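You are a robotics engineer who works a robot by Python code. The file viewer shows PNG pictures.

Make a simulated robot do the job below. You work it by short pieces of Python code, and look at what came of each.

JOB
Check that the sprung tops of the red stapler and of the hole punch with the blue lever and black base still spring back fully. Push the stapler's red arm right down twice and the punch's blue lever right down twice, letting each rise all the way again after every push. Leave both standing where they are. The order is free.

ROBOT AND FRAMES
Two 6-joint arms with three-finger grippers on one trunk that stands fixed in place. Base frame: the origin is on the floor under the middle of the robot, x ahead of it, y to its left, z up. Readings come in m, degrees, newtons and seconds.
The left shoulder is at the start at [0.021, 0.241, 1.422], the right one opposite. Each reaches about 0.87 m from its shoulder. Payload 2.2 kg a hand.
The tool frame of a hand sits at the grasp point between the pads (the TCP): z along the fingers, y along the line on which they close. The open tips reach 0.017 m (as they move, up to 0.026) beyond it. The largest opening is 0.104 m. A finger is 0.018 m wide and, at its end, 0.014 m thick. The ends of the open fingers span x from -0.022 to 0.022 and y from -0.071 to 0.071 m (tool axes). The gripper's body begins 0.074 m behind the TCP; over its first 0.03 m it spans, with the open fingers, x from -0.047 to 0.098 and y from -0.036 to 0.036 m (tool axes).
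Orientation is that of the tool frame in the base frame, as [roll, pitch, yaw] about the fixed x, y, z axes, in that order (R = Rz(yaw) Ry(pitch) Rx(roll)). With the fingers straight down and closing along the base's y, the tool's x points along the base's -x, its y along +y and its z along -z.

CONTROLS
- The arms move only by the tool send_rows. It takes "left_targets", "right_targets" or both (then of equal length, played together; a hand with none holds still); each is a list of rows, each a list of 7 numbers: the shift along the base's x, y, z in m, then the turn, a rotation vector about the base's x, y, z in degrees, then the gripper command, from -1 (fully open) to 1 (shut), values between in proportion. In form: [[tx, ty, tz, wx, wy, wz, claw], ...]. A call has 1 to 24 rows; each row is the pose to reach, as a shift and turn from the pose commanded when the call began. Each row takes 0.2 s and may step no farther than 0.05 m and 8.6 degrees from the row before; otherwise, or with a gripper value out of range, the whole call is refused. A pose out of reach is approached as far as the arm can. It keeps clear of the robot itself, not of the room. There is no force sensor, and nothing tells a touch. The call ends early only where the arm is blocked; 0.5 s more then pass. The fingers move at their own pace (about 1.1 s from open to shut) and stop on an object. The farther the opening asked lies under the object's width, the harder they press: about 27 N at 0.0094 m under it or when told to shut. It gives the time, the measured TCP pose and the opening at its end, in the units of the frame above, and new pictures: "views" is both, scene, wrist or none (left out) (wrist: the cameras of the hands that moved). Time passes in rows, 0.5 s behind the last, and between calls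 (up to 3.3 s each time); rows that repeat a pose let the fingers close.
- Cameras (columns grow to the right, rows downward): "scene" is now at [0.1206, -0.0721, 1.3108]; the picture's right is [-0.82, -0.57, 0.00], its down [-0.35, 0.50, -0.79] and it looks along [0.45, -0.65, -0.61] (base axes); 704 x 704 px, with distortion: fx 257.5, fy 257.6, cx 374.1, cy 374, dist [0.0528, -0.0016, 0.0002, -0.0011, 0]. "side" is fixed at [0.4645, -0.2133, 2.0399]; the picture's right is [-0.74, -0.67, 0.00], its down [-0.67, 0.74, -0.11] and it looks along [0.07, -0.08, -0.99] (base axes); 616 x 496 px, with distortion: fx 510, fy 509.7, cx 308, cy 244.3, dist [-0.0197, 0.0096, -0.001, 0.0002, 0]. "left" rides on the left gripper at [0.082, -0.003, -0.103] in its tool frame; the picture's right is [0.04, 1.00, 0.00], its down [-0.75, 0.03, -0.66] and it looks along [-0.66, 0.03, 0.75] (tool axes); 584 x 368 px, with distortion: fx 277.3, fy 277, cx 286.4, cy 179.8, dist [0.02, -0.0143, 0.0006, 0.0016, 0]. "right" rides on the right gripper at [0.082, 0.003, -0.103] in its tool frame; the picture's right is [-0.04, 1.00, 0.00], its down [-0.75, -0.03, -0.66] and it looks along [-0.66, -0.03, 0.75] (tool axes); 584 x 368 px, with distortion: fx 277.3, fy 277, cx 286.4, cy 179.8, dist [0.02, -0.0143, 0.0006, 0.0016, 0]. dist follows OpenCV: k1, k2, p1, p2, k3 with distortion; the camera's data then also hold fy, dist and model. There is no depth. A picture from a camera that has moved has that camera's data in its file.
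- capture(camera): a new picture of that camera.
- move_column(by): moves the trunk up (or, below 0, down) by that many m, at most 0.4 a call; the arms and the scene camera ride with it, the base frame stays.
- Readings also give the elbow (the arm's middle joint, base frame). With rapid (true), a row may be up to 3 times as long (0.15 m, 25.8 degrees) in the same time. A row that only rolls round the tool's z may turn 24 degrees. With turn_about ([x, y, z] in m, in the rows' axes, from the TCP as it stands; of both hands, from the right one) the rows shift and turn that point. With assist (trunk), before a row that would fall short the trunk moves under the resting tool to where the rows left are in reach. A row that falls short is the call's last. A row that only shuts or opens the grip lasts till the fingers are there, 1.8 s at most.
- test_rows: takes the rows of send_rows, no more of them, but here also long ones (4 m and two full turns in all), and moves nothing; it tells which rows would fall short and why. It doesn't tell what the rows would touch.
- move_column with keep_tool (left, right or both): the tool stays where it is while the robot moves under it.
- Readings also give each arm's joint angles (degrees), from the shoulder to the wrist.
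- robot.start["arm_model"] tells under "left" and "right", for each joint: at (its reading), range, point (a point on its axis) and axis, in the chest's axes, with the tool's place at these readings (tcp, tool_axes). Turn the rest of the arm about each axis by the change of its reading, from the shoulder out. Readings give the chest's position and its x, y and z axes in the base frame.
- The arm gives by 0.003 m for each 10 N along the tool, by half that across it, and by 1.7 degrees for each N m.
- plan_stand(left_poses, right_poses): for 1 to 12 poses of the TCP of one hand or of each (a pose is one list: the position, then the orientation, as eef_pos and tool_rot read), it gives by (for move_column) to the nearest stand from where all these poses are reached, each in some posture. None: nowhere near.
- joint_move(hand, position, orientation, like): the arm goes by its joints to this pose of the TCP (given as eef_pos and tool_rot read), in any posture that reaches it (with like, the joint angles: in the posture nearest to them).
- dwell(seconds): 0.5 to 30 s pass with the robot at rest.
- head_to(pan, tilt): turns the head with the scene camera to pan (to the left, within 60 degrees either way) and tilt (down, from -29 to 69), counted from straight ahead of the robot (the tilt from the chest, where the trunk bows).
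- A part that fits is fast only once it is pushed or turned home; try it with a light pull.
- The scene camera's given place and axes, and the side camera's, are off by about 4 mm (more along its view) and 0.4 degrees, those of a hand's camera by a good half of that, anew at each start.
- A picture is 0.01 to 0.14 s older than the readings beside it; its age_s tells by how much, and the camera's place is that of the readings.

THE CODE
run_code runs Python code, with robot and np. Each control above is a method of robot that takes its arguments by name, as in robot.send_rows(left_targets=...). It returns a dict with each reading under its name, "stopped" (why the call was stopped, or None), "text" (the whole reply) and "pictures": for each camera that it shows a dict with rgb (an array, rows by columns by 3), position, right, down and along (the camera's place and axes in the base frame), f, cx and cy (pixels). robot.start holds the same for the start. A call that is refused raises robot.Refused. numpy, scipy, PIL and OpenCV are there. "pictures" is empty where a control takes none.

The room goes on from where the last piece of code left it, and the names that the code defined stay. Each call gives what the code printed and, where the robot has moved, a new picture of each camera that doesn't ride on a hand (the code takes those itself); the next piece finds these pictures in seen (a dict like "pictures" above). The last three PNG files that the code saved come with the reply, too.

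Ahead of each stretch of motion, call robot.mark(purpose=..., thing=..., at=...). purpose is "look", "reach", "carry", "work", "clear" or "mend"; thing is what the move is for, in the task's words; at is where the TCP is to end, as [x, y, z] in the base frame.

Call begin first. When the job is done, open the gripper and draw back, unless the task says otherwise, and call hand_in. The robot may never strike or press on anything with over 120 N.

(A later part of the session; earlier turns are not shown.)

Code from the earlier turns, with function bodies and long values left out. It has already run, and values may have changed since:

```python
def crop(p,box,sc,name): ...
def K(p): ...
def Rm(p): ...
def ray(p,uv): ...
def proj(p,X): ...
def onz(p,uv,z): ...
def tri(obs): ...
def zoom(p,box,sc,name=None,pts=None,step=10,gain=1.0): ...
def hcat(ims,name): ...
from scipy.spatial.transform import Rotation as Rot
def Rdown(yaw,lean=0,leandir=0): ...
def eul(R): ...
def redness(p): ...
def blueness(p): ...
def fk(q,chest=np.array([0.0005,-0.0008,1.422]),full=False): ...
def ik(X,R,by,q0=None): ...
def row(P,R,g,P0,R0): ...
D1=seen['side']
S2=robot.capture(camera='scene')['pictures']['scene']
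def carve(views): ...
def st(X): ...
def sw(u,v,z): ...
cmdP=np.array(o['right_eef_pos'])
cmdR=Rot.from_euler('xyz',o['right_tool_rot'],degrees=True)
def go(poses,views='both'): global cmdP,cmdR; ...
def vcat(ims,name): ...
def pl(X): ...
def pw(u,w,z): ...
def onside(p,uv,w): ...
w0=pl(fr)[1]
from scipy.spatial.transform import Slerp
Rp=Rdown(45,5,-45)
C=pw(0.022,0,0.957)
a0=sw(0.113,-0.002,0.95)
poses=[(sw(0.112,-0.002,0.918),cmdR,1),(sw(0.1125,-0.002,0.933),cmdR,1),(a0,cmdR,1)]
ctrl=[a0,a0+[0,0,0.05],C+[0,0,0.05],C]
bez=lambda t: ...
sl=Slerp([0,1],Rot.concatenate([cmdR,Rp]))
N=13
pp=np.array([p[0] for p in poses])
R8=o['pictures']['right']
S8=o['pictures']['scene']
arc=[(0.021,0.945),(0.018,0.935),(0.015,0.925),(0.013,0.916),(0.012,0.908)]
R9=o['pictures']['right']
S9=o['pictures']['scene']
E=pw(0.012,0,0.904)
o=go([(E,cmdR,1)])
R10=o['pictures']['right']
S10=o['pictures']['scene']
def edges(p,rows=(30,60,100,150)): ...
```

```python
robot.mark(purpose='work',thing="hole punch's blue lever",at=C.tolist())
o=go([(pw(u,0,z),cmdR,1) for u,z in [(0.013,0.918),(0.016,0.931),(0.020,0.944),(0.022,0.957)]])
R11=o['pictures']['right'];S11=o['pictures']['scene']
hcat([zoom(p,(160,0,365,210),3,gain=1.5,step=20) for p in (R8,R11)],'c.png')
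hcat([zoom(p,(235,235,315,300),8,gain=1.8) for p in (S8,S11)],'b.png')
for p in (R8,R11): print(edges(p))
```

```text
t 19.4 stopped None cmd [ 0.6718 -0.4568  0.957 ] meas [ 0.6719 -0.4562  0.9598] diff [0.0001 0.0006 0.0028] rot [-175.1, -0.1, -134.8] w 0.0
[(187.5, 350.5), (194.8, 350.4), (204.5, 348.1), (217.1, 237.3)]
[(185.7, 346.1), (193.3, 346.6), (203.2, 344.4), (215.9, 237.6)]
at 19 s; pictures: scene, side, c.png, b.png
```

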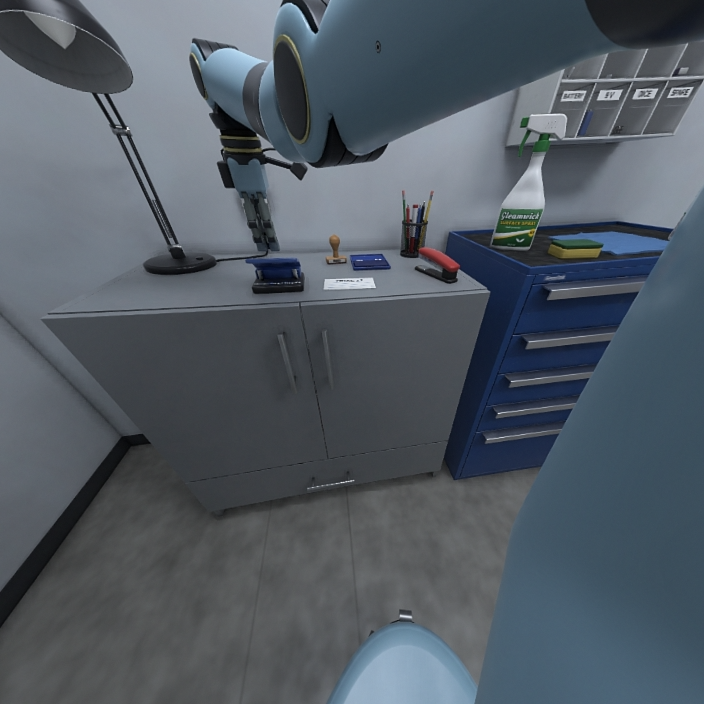

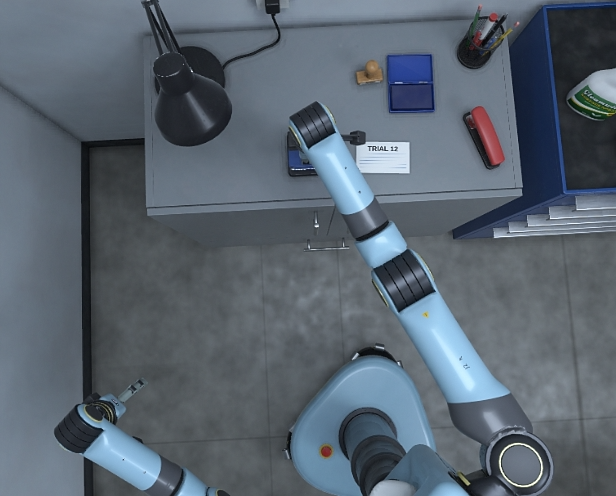

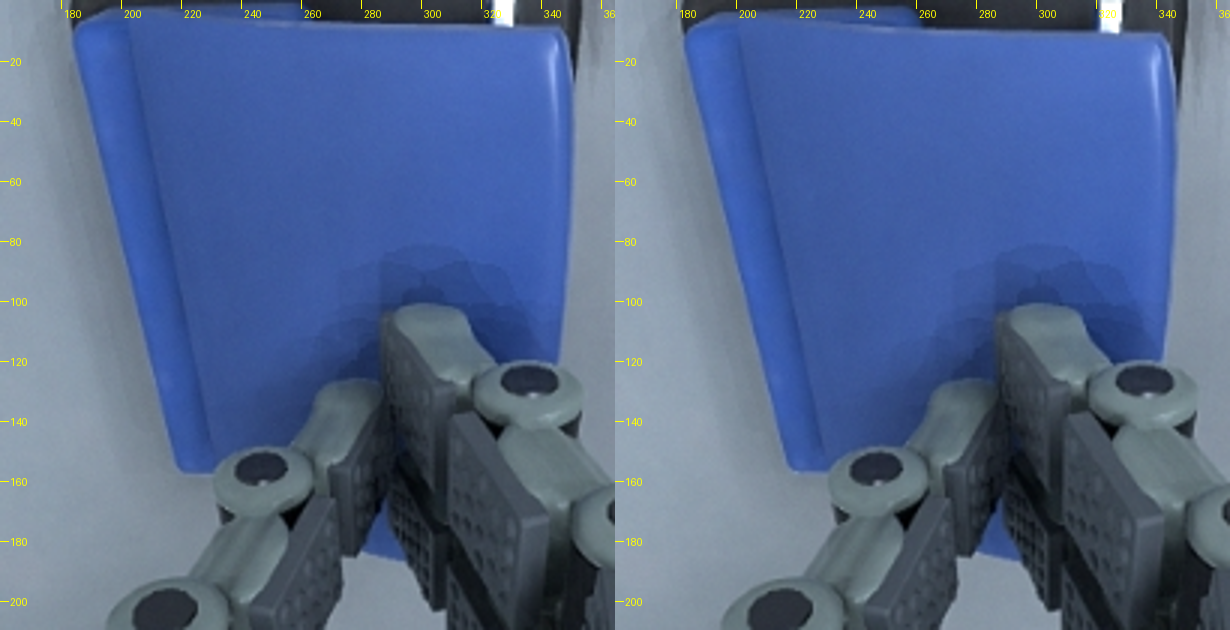

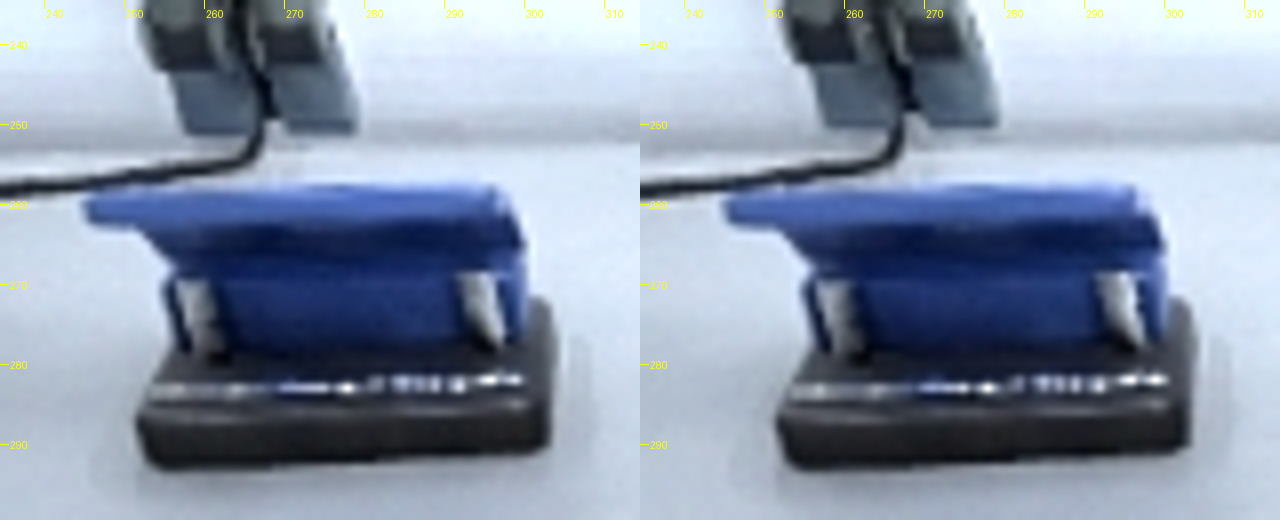

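```python
arc=[(0.021,0.945),(0.018,0.935),(0.015,0.925),(0.013,0.916),(0.012,0.909)]
robot.mark(purpose='work',thing="hole punch's blue lever",at=pw(arc[-1][0],0,arc[-1][1]).tolist())
o=go([(pw(u,0,z),cmdR,1) for u,z in arc])
R12=o['pictures']['right'];S12=o['pictures']['scene']
hcat([zoom(p,(135,0,365,210),2.8,gain=1.5,step=20) for p in (R10,R12)],'c.png')
hcat([zoom(p,(235,235,315,300),8,gain=1.8) for p in (S10,S12)],'b.png')
for p in (R10,R12): print(edges(p))
F=pw(-0.075,-0.02,1.03)
ret=[(pw(0.013,0,0.920),1),(pw(0.016,0,0.933),1),(pw(0.020,0,0.947),1),(pw(0.019,0,0.968),0.6),(pw(0.008,-0.003,0.992),0.1),(pw(-0.015,-0.008,1.012),-0.4),(pw(-0.045,-0.014,1.024),-0.8),(F,-1)]
print(robot.test_rows(right_targets=[[float(x) for x in row(p,cmdR,gg,cmdP,cmdR)] for p,gg in ret])['text'])
```

```text
t 20.8 stopped None cmd [ 0.6647 -0.4497  0.909 ] meas [ 0.6644 -0.4488  0.9262] diff [-0.0003  0.0009  0.0172] rot [-174.6, 0.2, -134.9] w 0.0
[(144.5, 346.4), (154.3, 348.3), (167.8, 346.6), (184.9, 237.2)]
[(138.9, 340.4), (149.2, 342.7), (163.1, 341.5), (180.9, 237.9)]
right hand would fall short: row 6, 7, 8 (row 6: joint 5 at its end (1 is at the shoulder); short by 0.006 m and 0.0 degrees; the last pose is in reach with the trunk moved by 0.15 m; with assist the robot looks for a place from which the rows are in reach)
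at 21 s; pictures: scene, side, c.png, b.png
```

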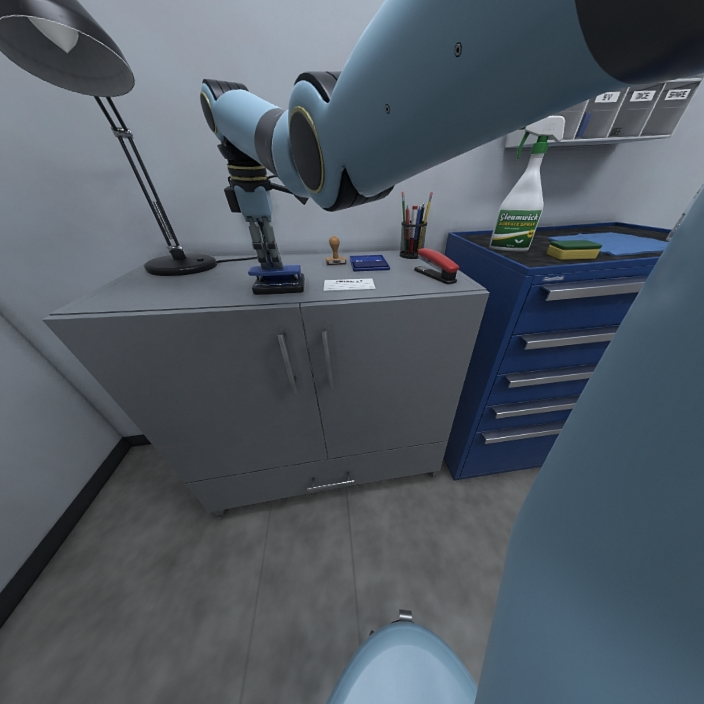

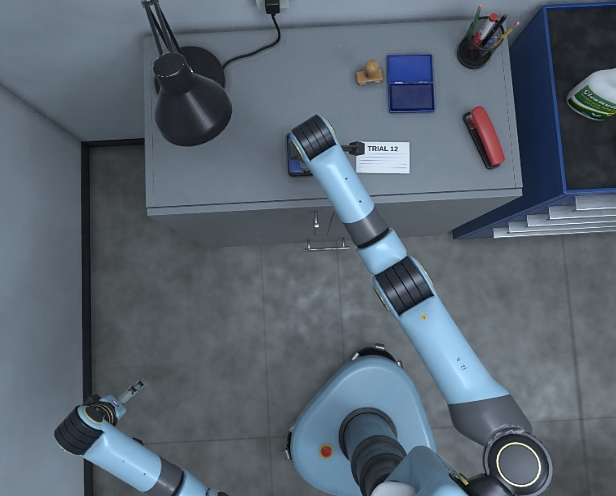

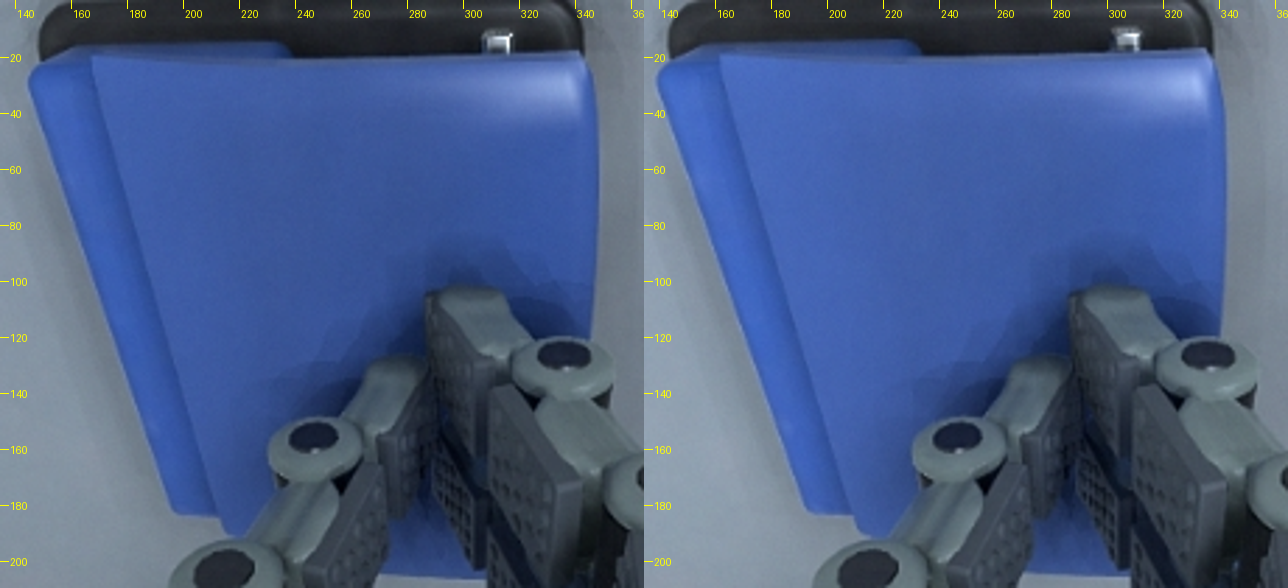

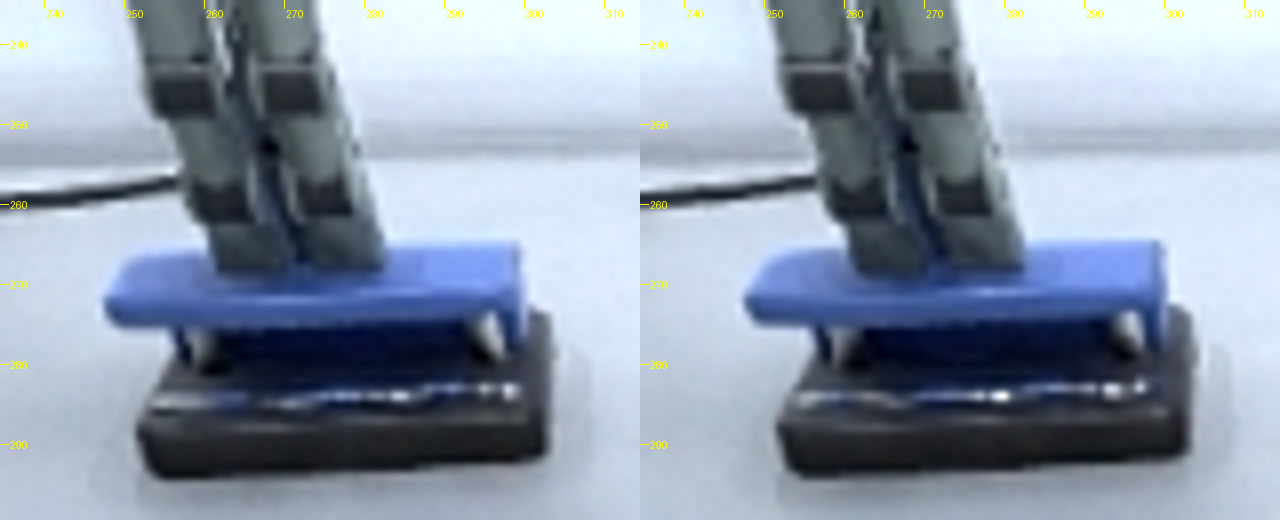

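```python
leans=[0,0,0,2,6,11,16,20]
ax=np.array([np.sin(np.radians(-18)),-np.cos(np.radians(-18)),0])
poses=[(p,Rot.from_rotvec(ax*np.radians(l))*cmdR,gg) for (p,gg),l in zip(ret,leans)]
t=robot.test_rows(right_targets=[[float(x) for x in row(*p,cmdP,cmdR)] for p in poses])['text'];print(t)
if 'every row' in t:
    robot.mark(purpose='clear',thing="hole punch's blue lever",at=F.tolist())
    o=go(poses)
    S13=o['pictures']['scene'];D13=robot.capture(camera='side')['pictures']['side']
    vcat([zoom(p,(235,230,475,300),5.4,gain=1.5,step=20) for p in (S2,S13)],'b.png')
    vcat([zoom(p,(270,20,530,190),3,gain=1.2,step=20) for p in (D1,D13)],'c.png')
```

```text
right hand would fall short: row 7, 8 (row 7: joint 5 at its end (1 is at the shoulder); short by 0.018 m and 2.0 degrees; the last pose is in reach with the trunk moved by 0.05 m; with assist the robot looks for a place from which the rows are in reach)
at 21 s; pictures: scene, side
```

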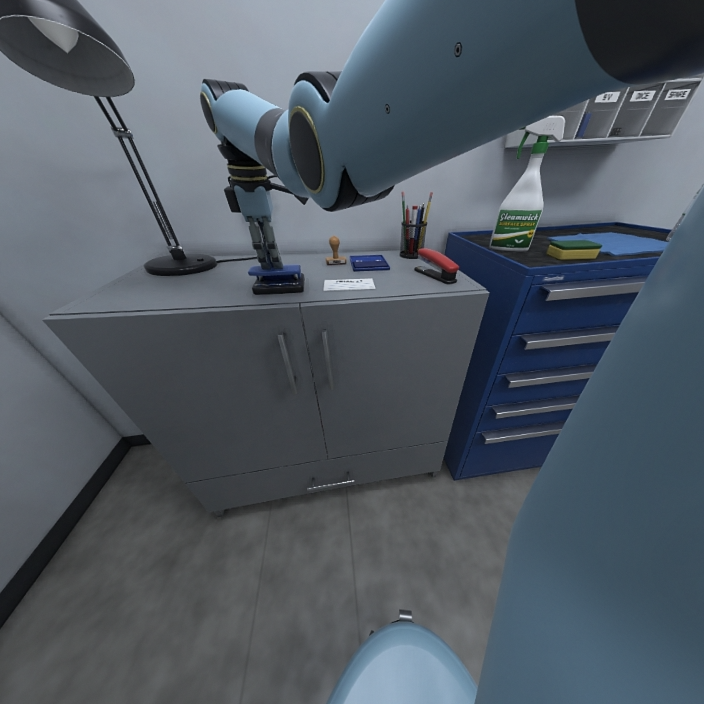

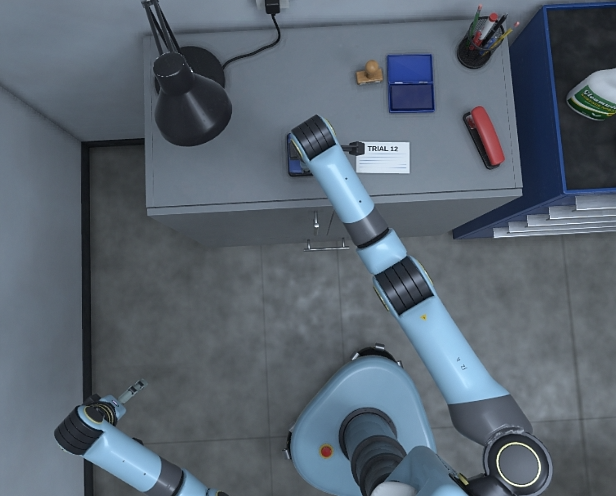

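```python
done=False
for back,zt,L in ((-0.04,1.05,26),(-0.025,1.05,22),(-0.01,1.05,18),(0.01,1.05,12),(0.02,1.04,8)):
    poses=[(pw(0.013,0,0.920),cmdR,1),(pw(0.016,0,0.933),cmdR,1),(pw(0.020,0,0.947),cmdR,1)]
    for a,b,gg in ((0.22,0.03,0.5),(0.46,0.17,0),(0.68,0.42,-0.5),(0.87,0.73,-1),(1,1,-1)):
        poses.append((pw(0.020+(back-0.020)*b,0,0.947+(zt-0.947)*a),Rot.from_rotvec(ax*np.radians(L*(a+b)/2))*cmdR,gg))
    t=robot.test_rows(right_targets=[[float(x) for x in row(*p,cmdP,cmdR)] for p in poses])['text'];print(back,t)
    if 'every row' in t: done=True;break
if done:
    robot.mark(purpose='clear',thing="hole punch's blue lever",at=poses[-1][0].tolist())
    o=go(poses)
    S13=o['pictures']['scene'];D13=robot.capture(camera='side')['pictures']['side']
    vcat([zoom(p,(235,230,475,300),5.4,gain=1.5,step=20) for p in (S2,S13)],'b.png')
    vcat([zoom(p,(270,20,530,190),3,gain=1.2,step=20) for p in (D1,D13)],'c.png')
```

```text
-0.04 every row is in reach
t 22.9 stopped None cmd [ 0.6279 -0.413   1.05  ] meas [ 0.6295 -0.4139  1.0507] diff [ 0.0016 -0.0009  0.0007] rot [-151.4, 11.3, -132.2] w 0.1043
at 23 s; pictures: scene, side, b.png, c.png
```

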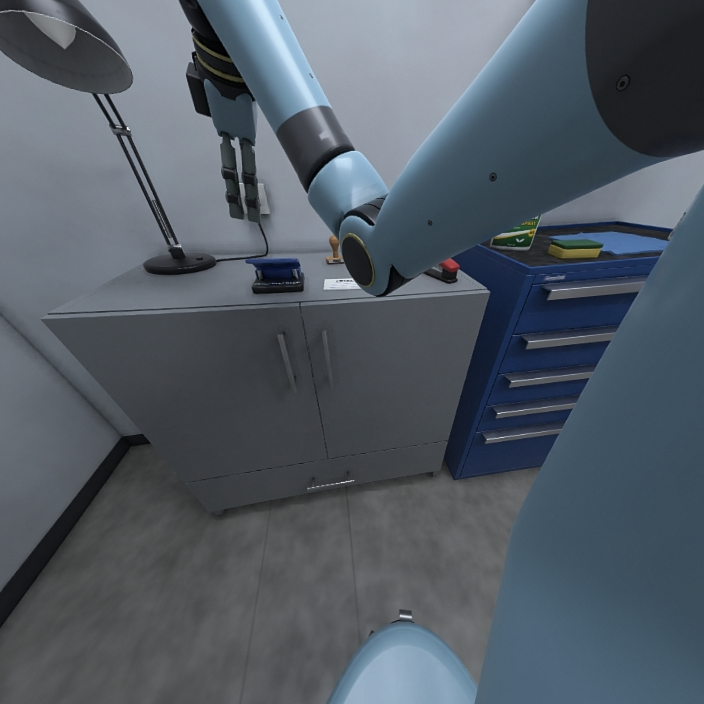

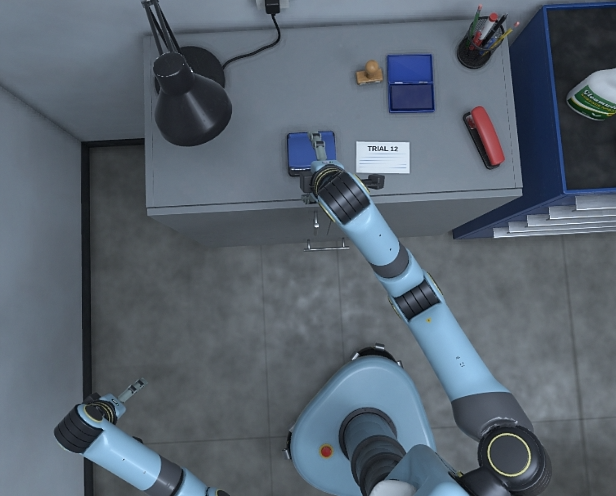

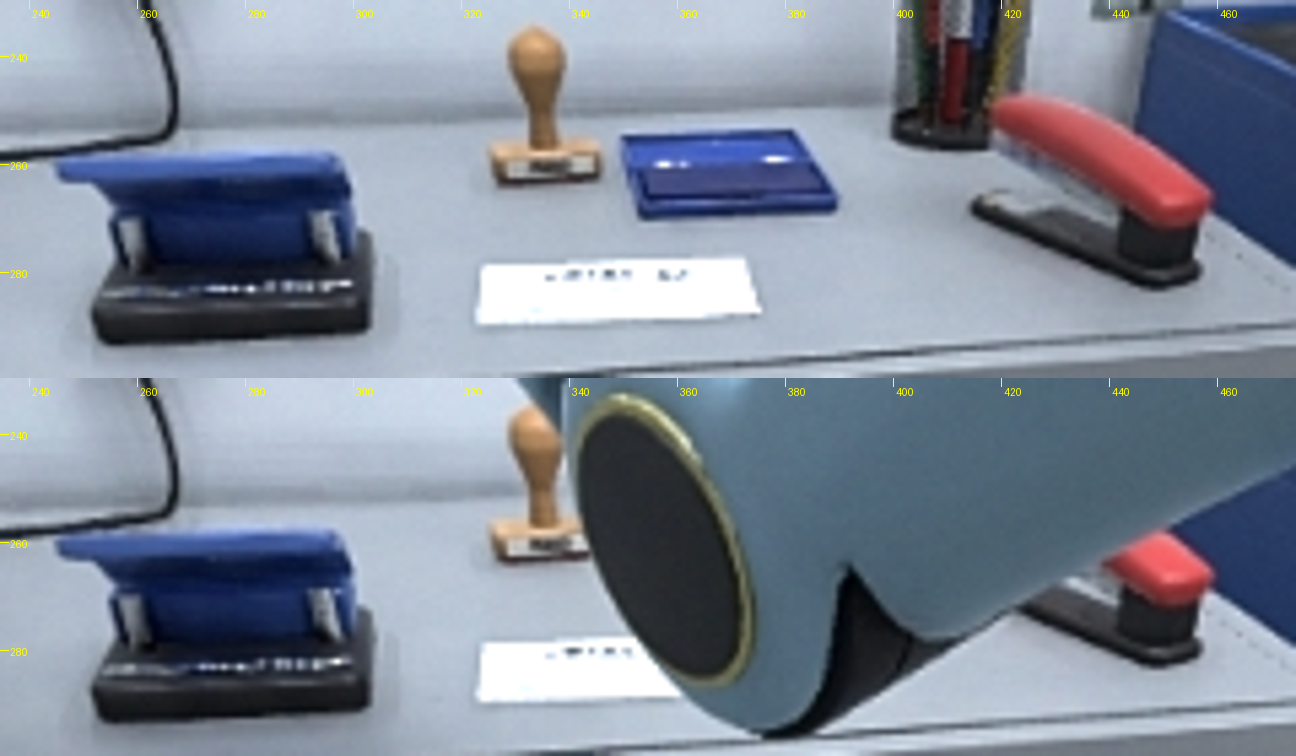

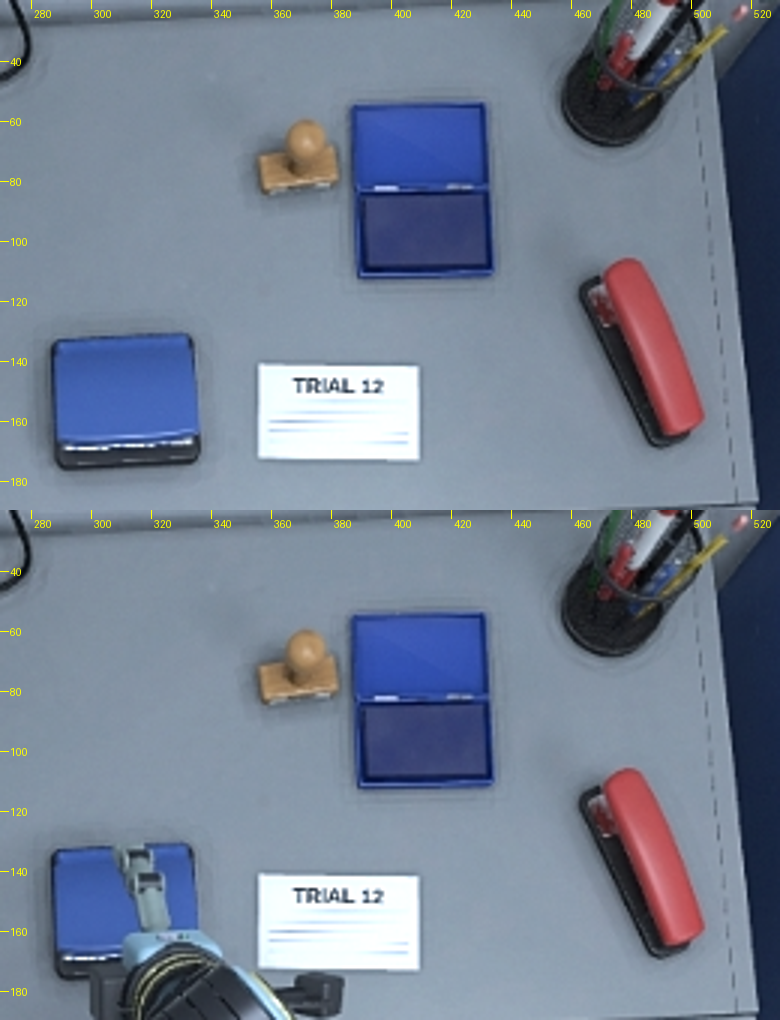

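Request:
hand_in()

```text
Handed in.
```

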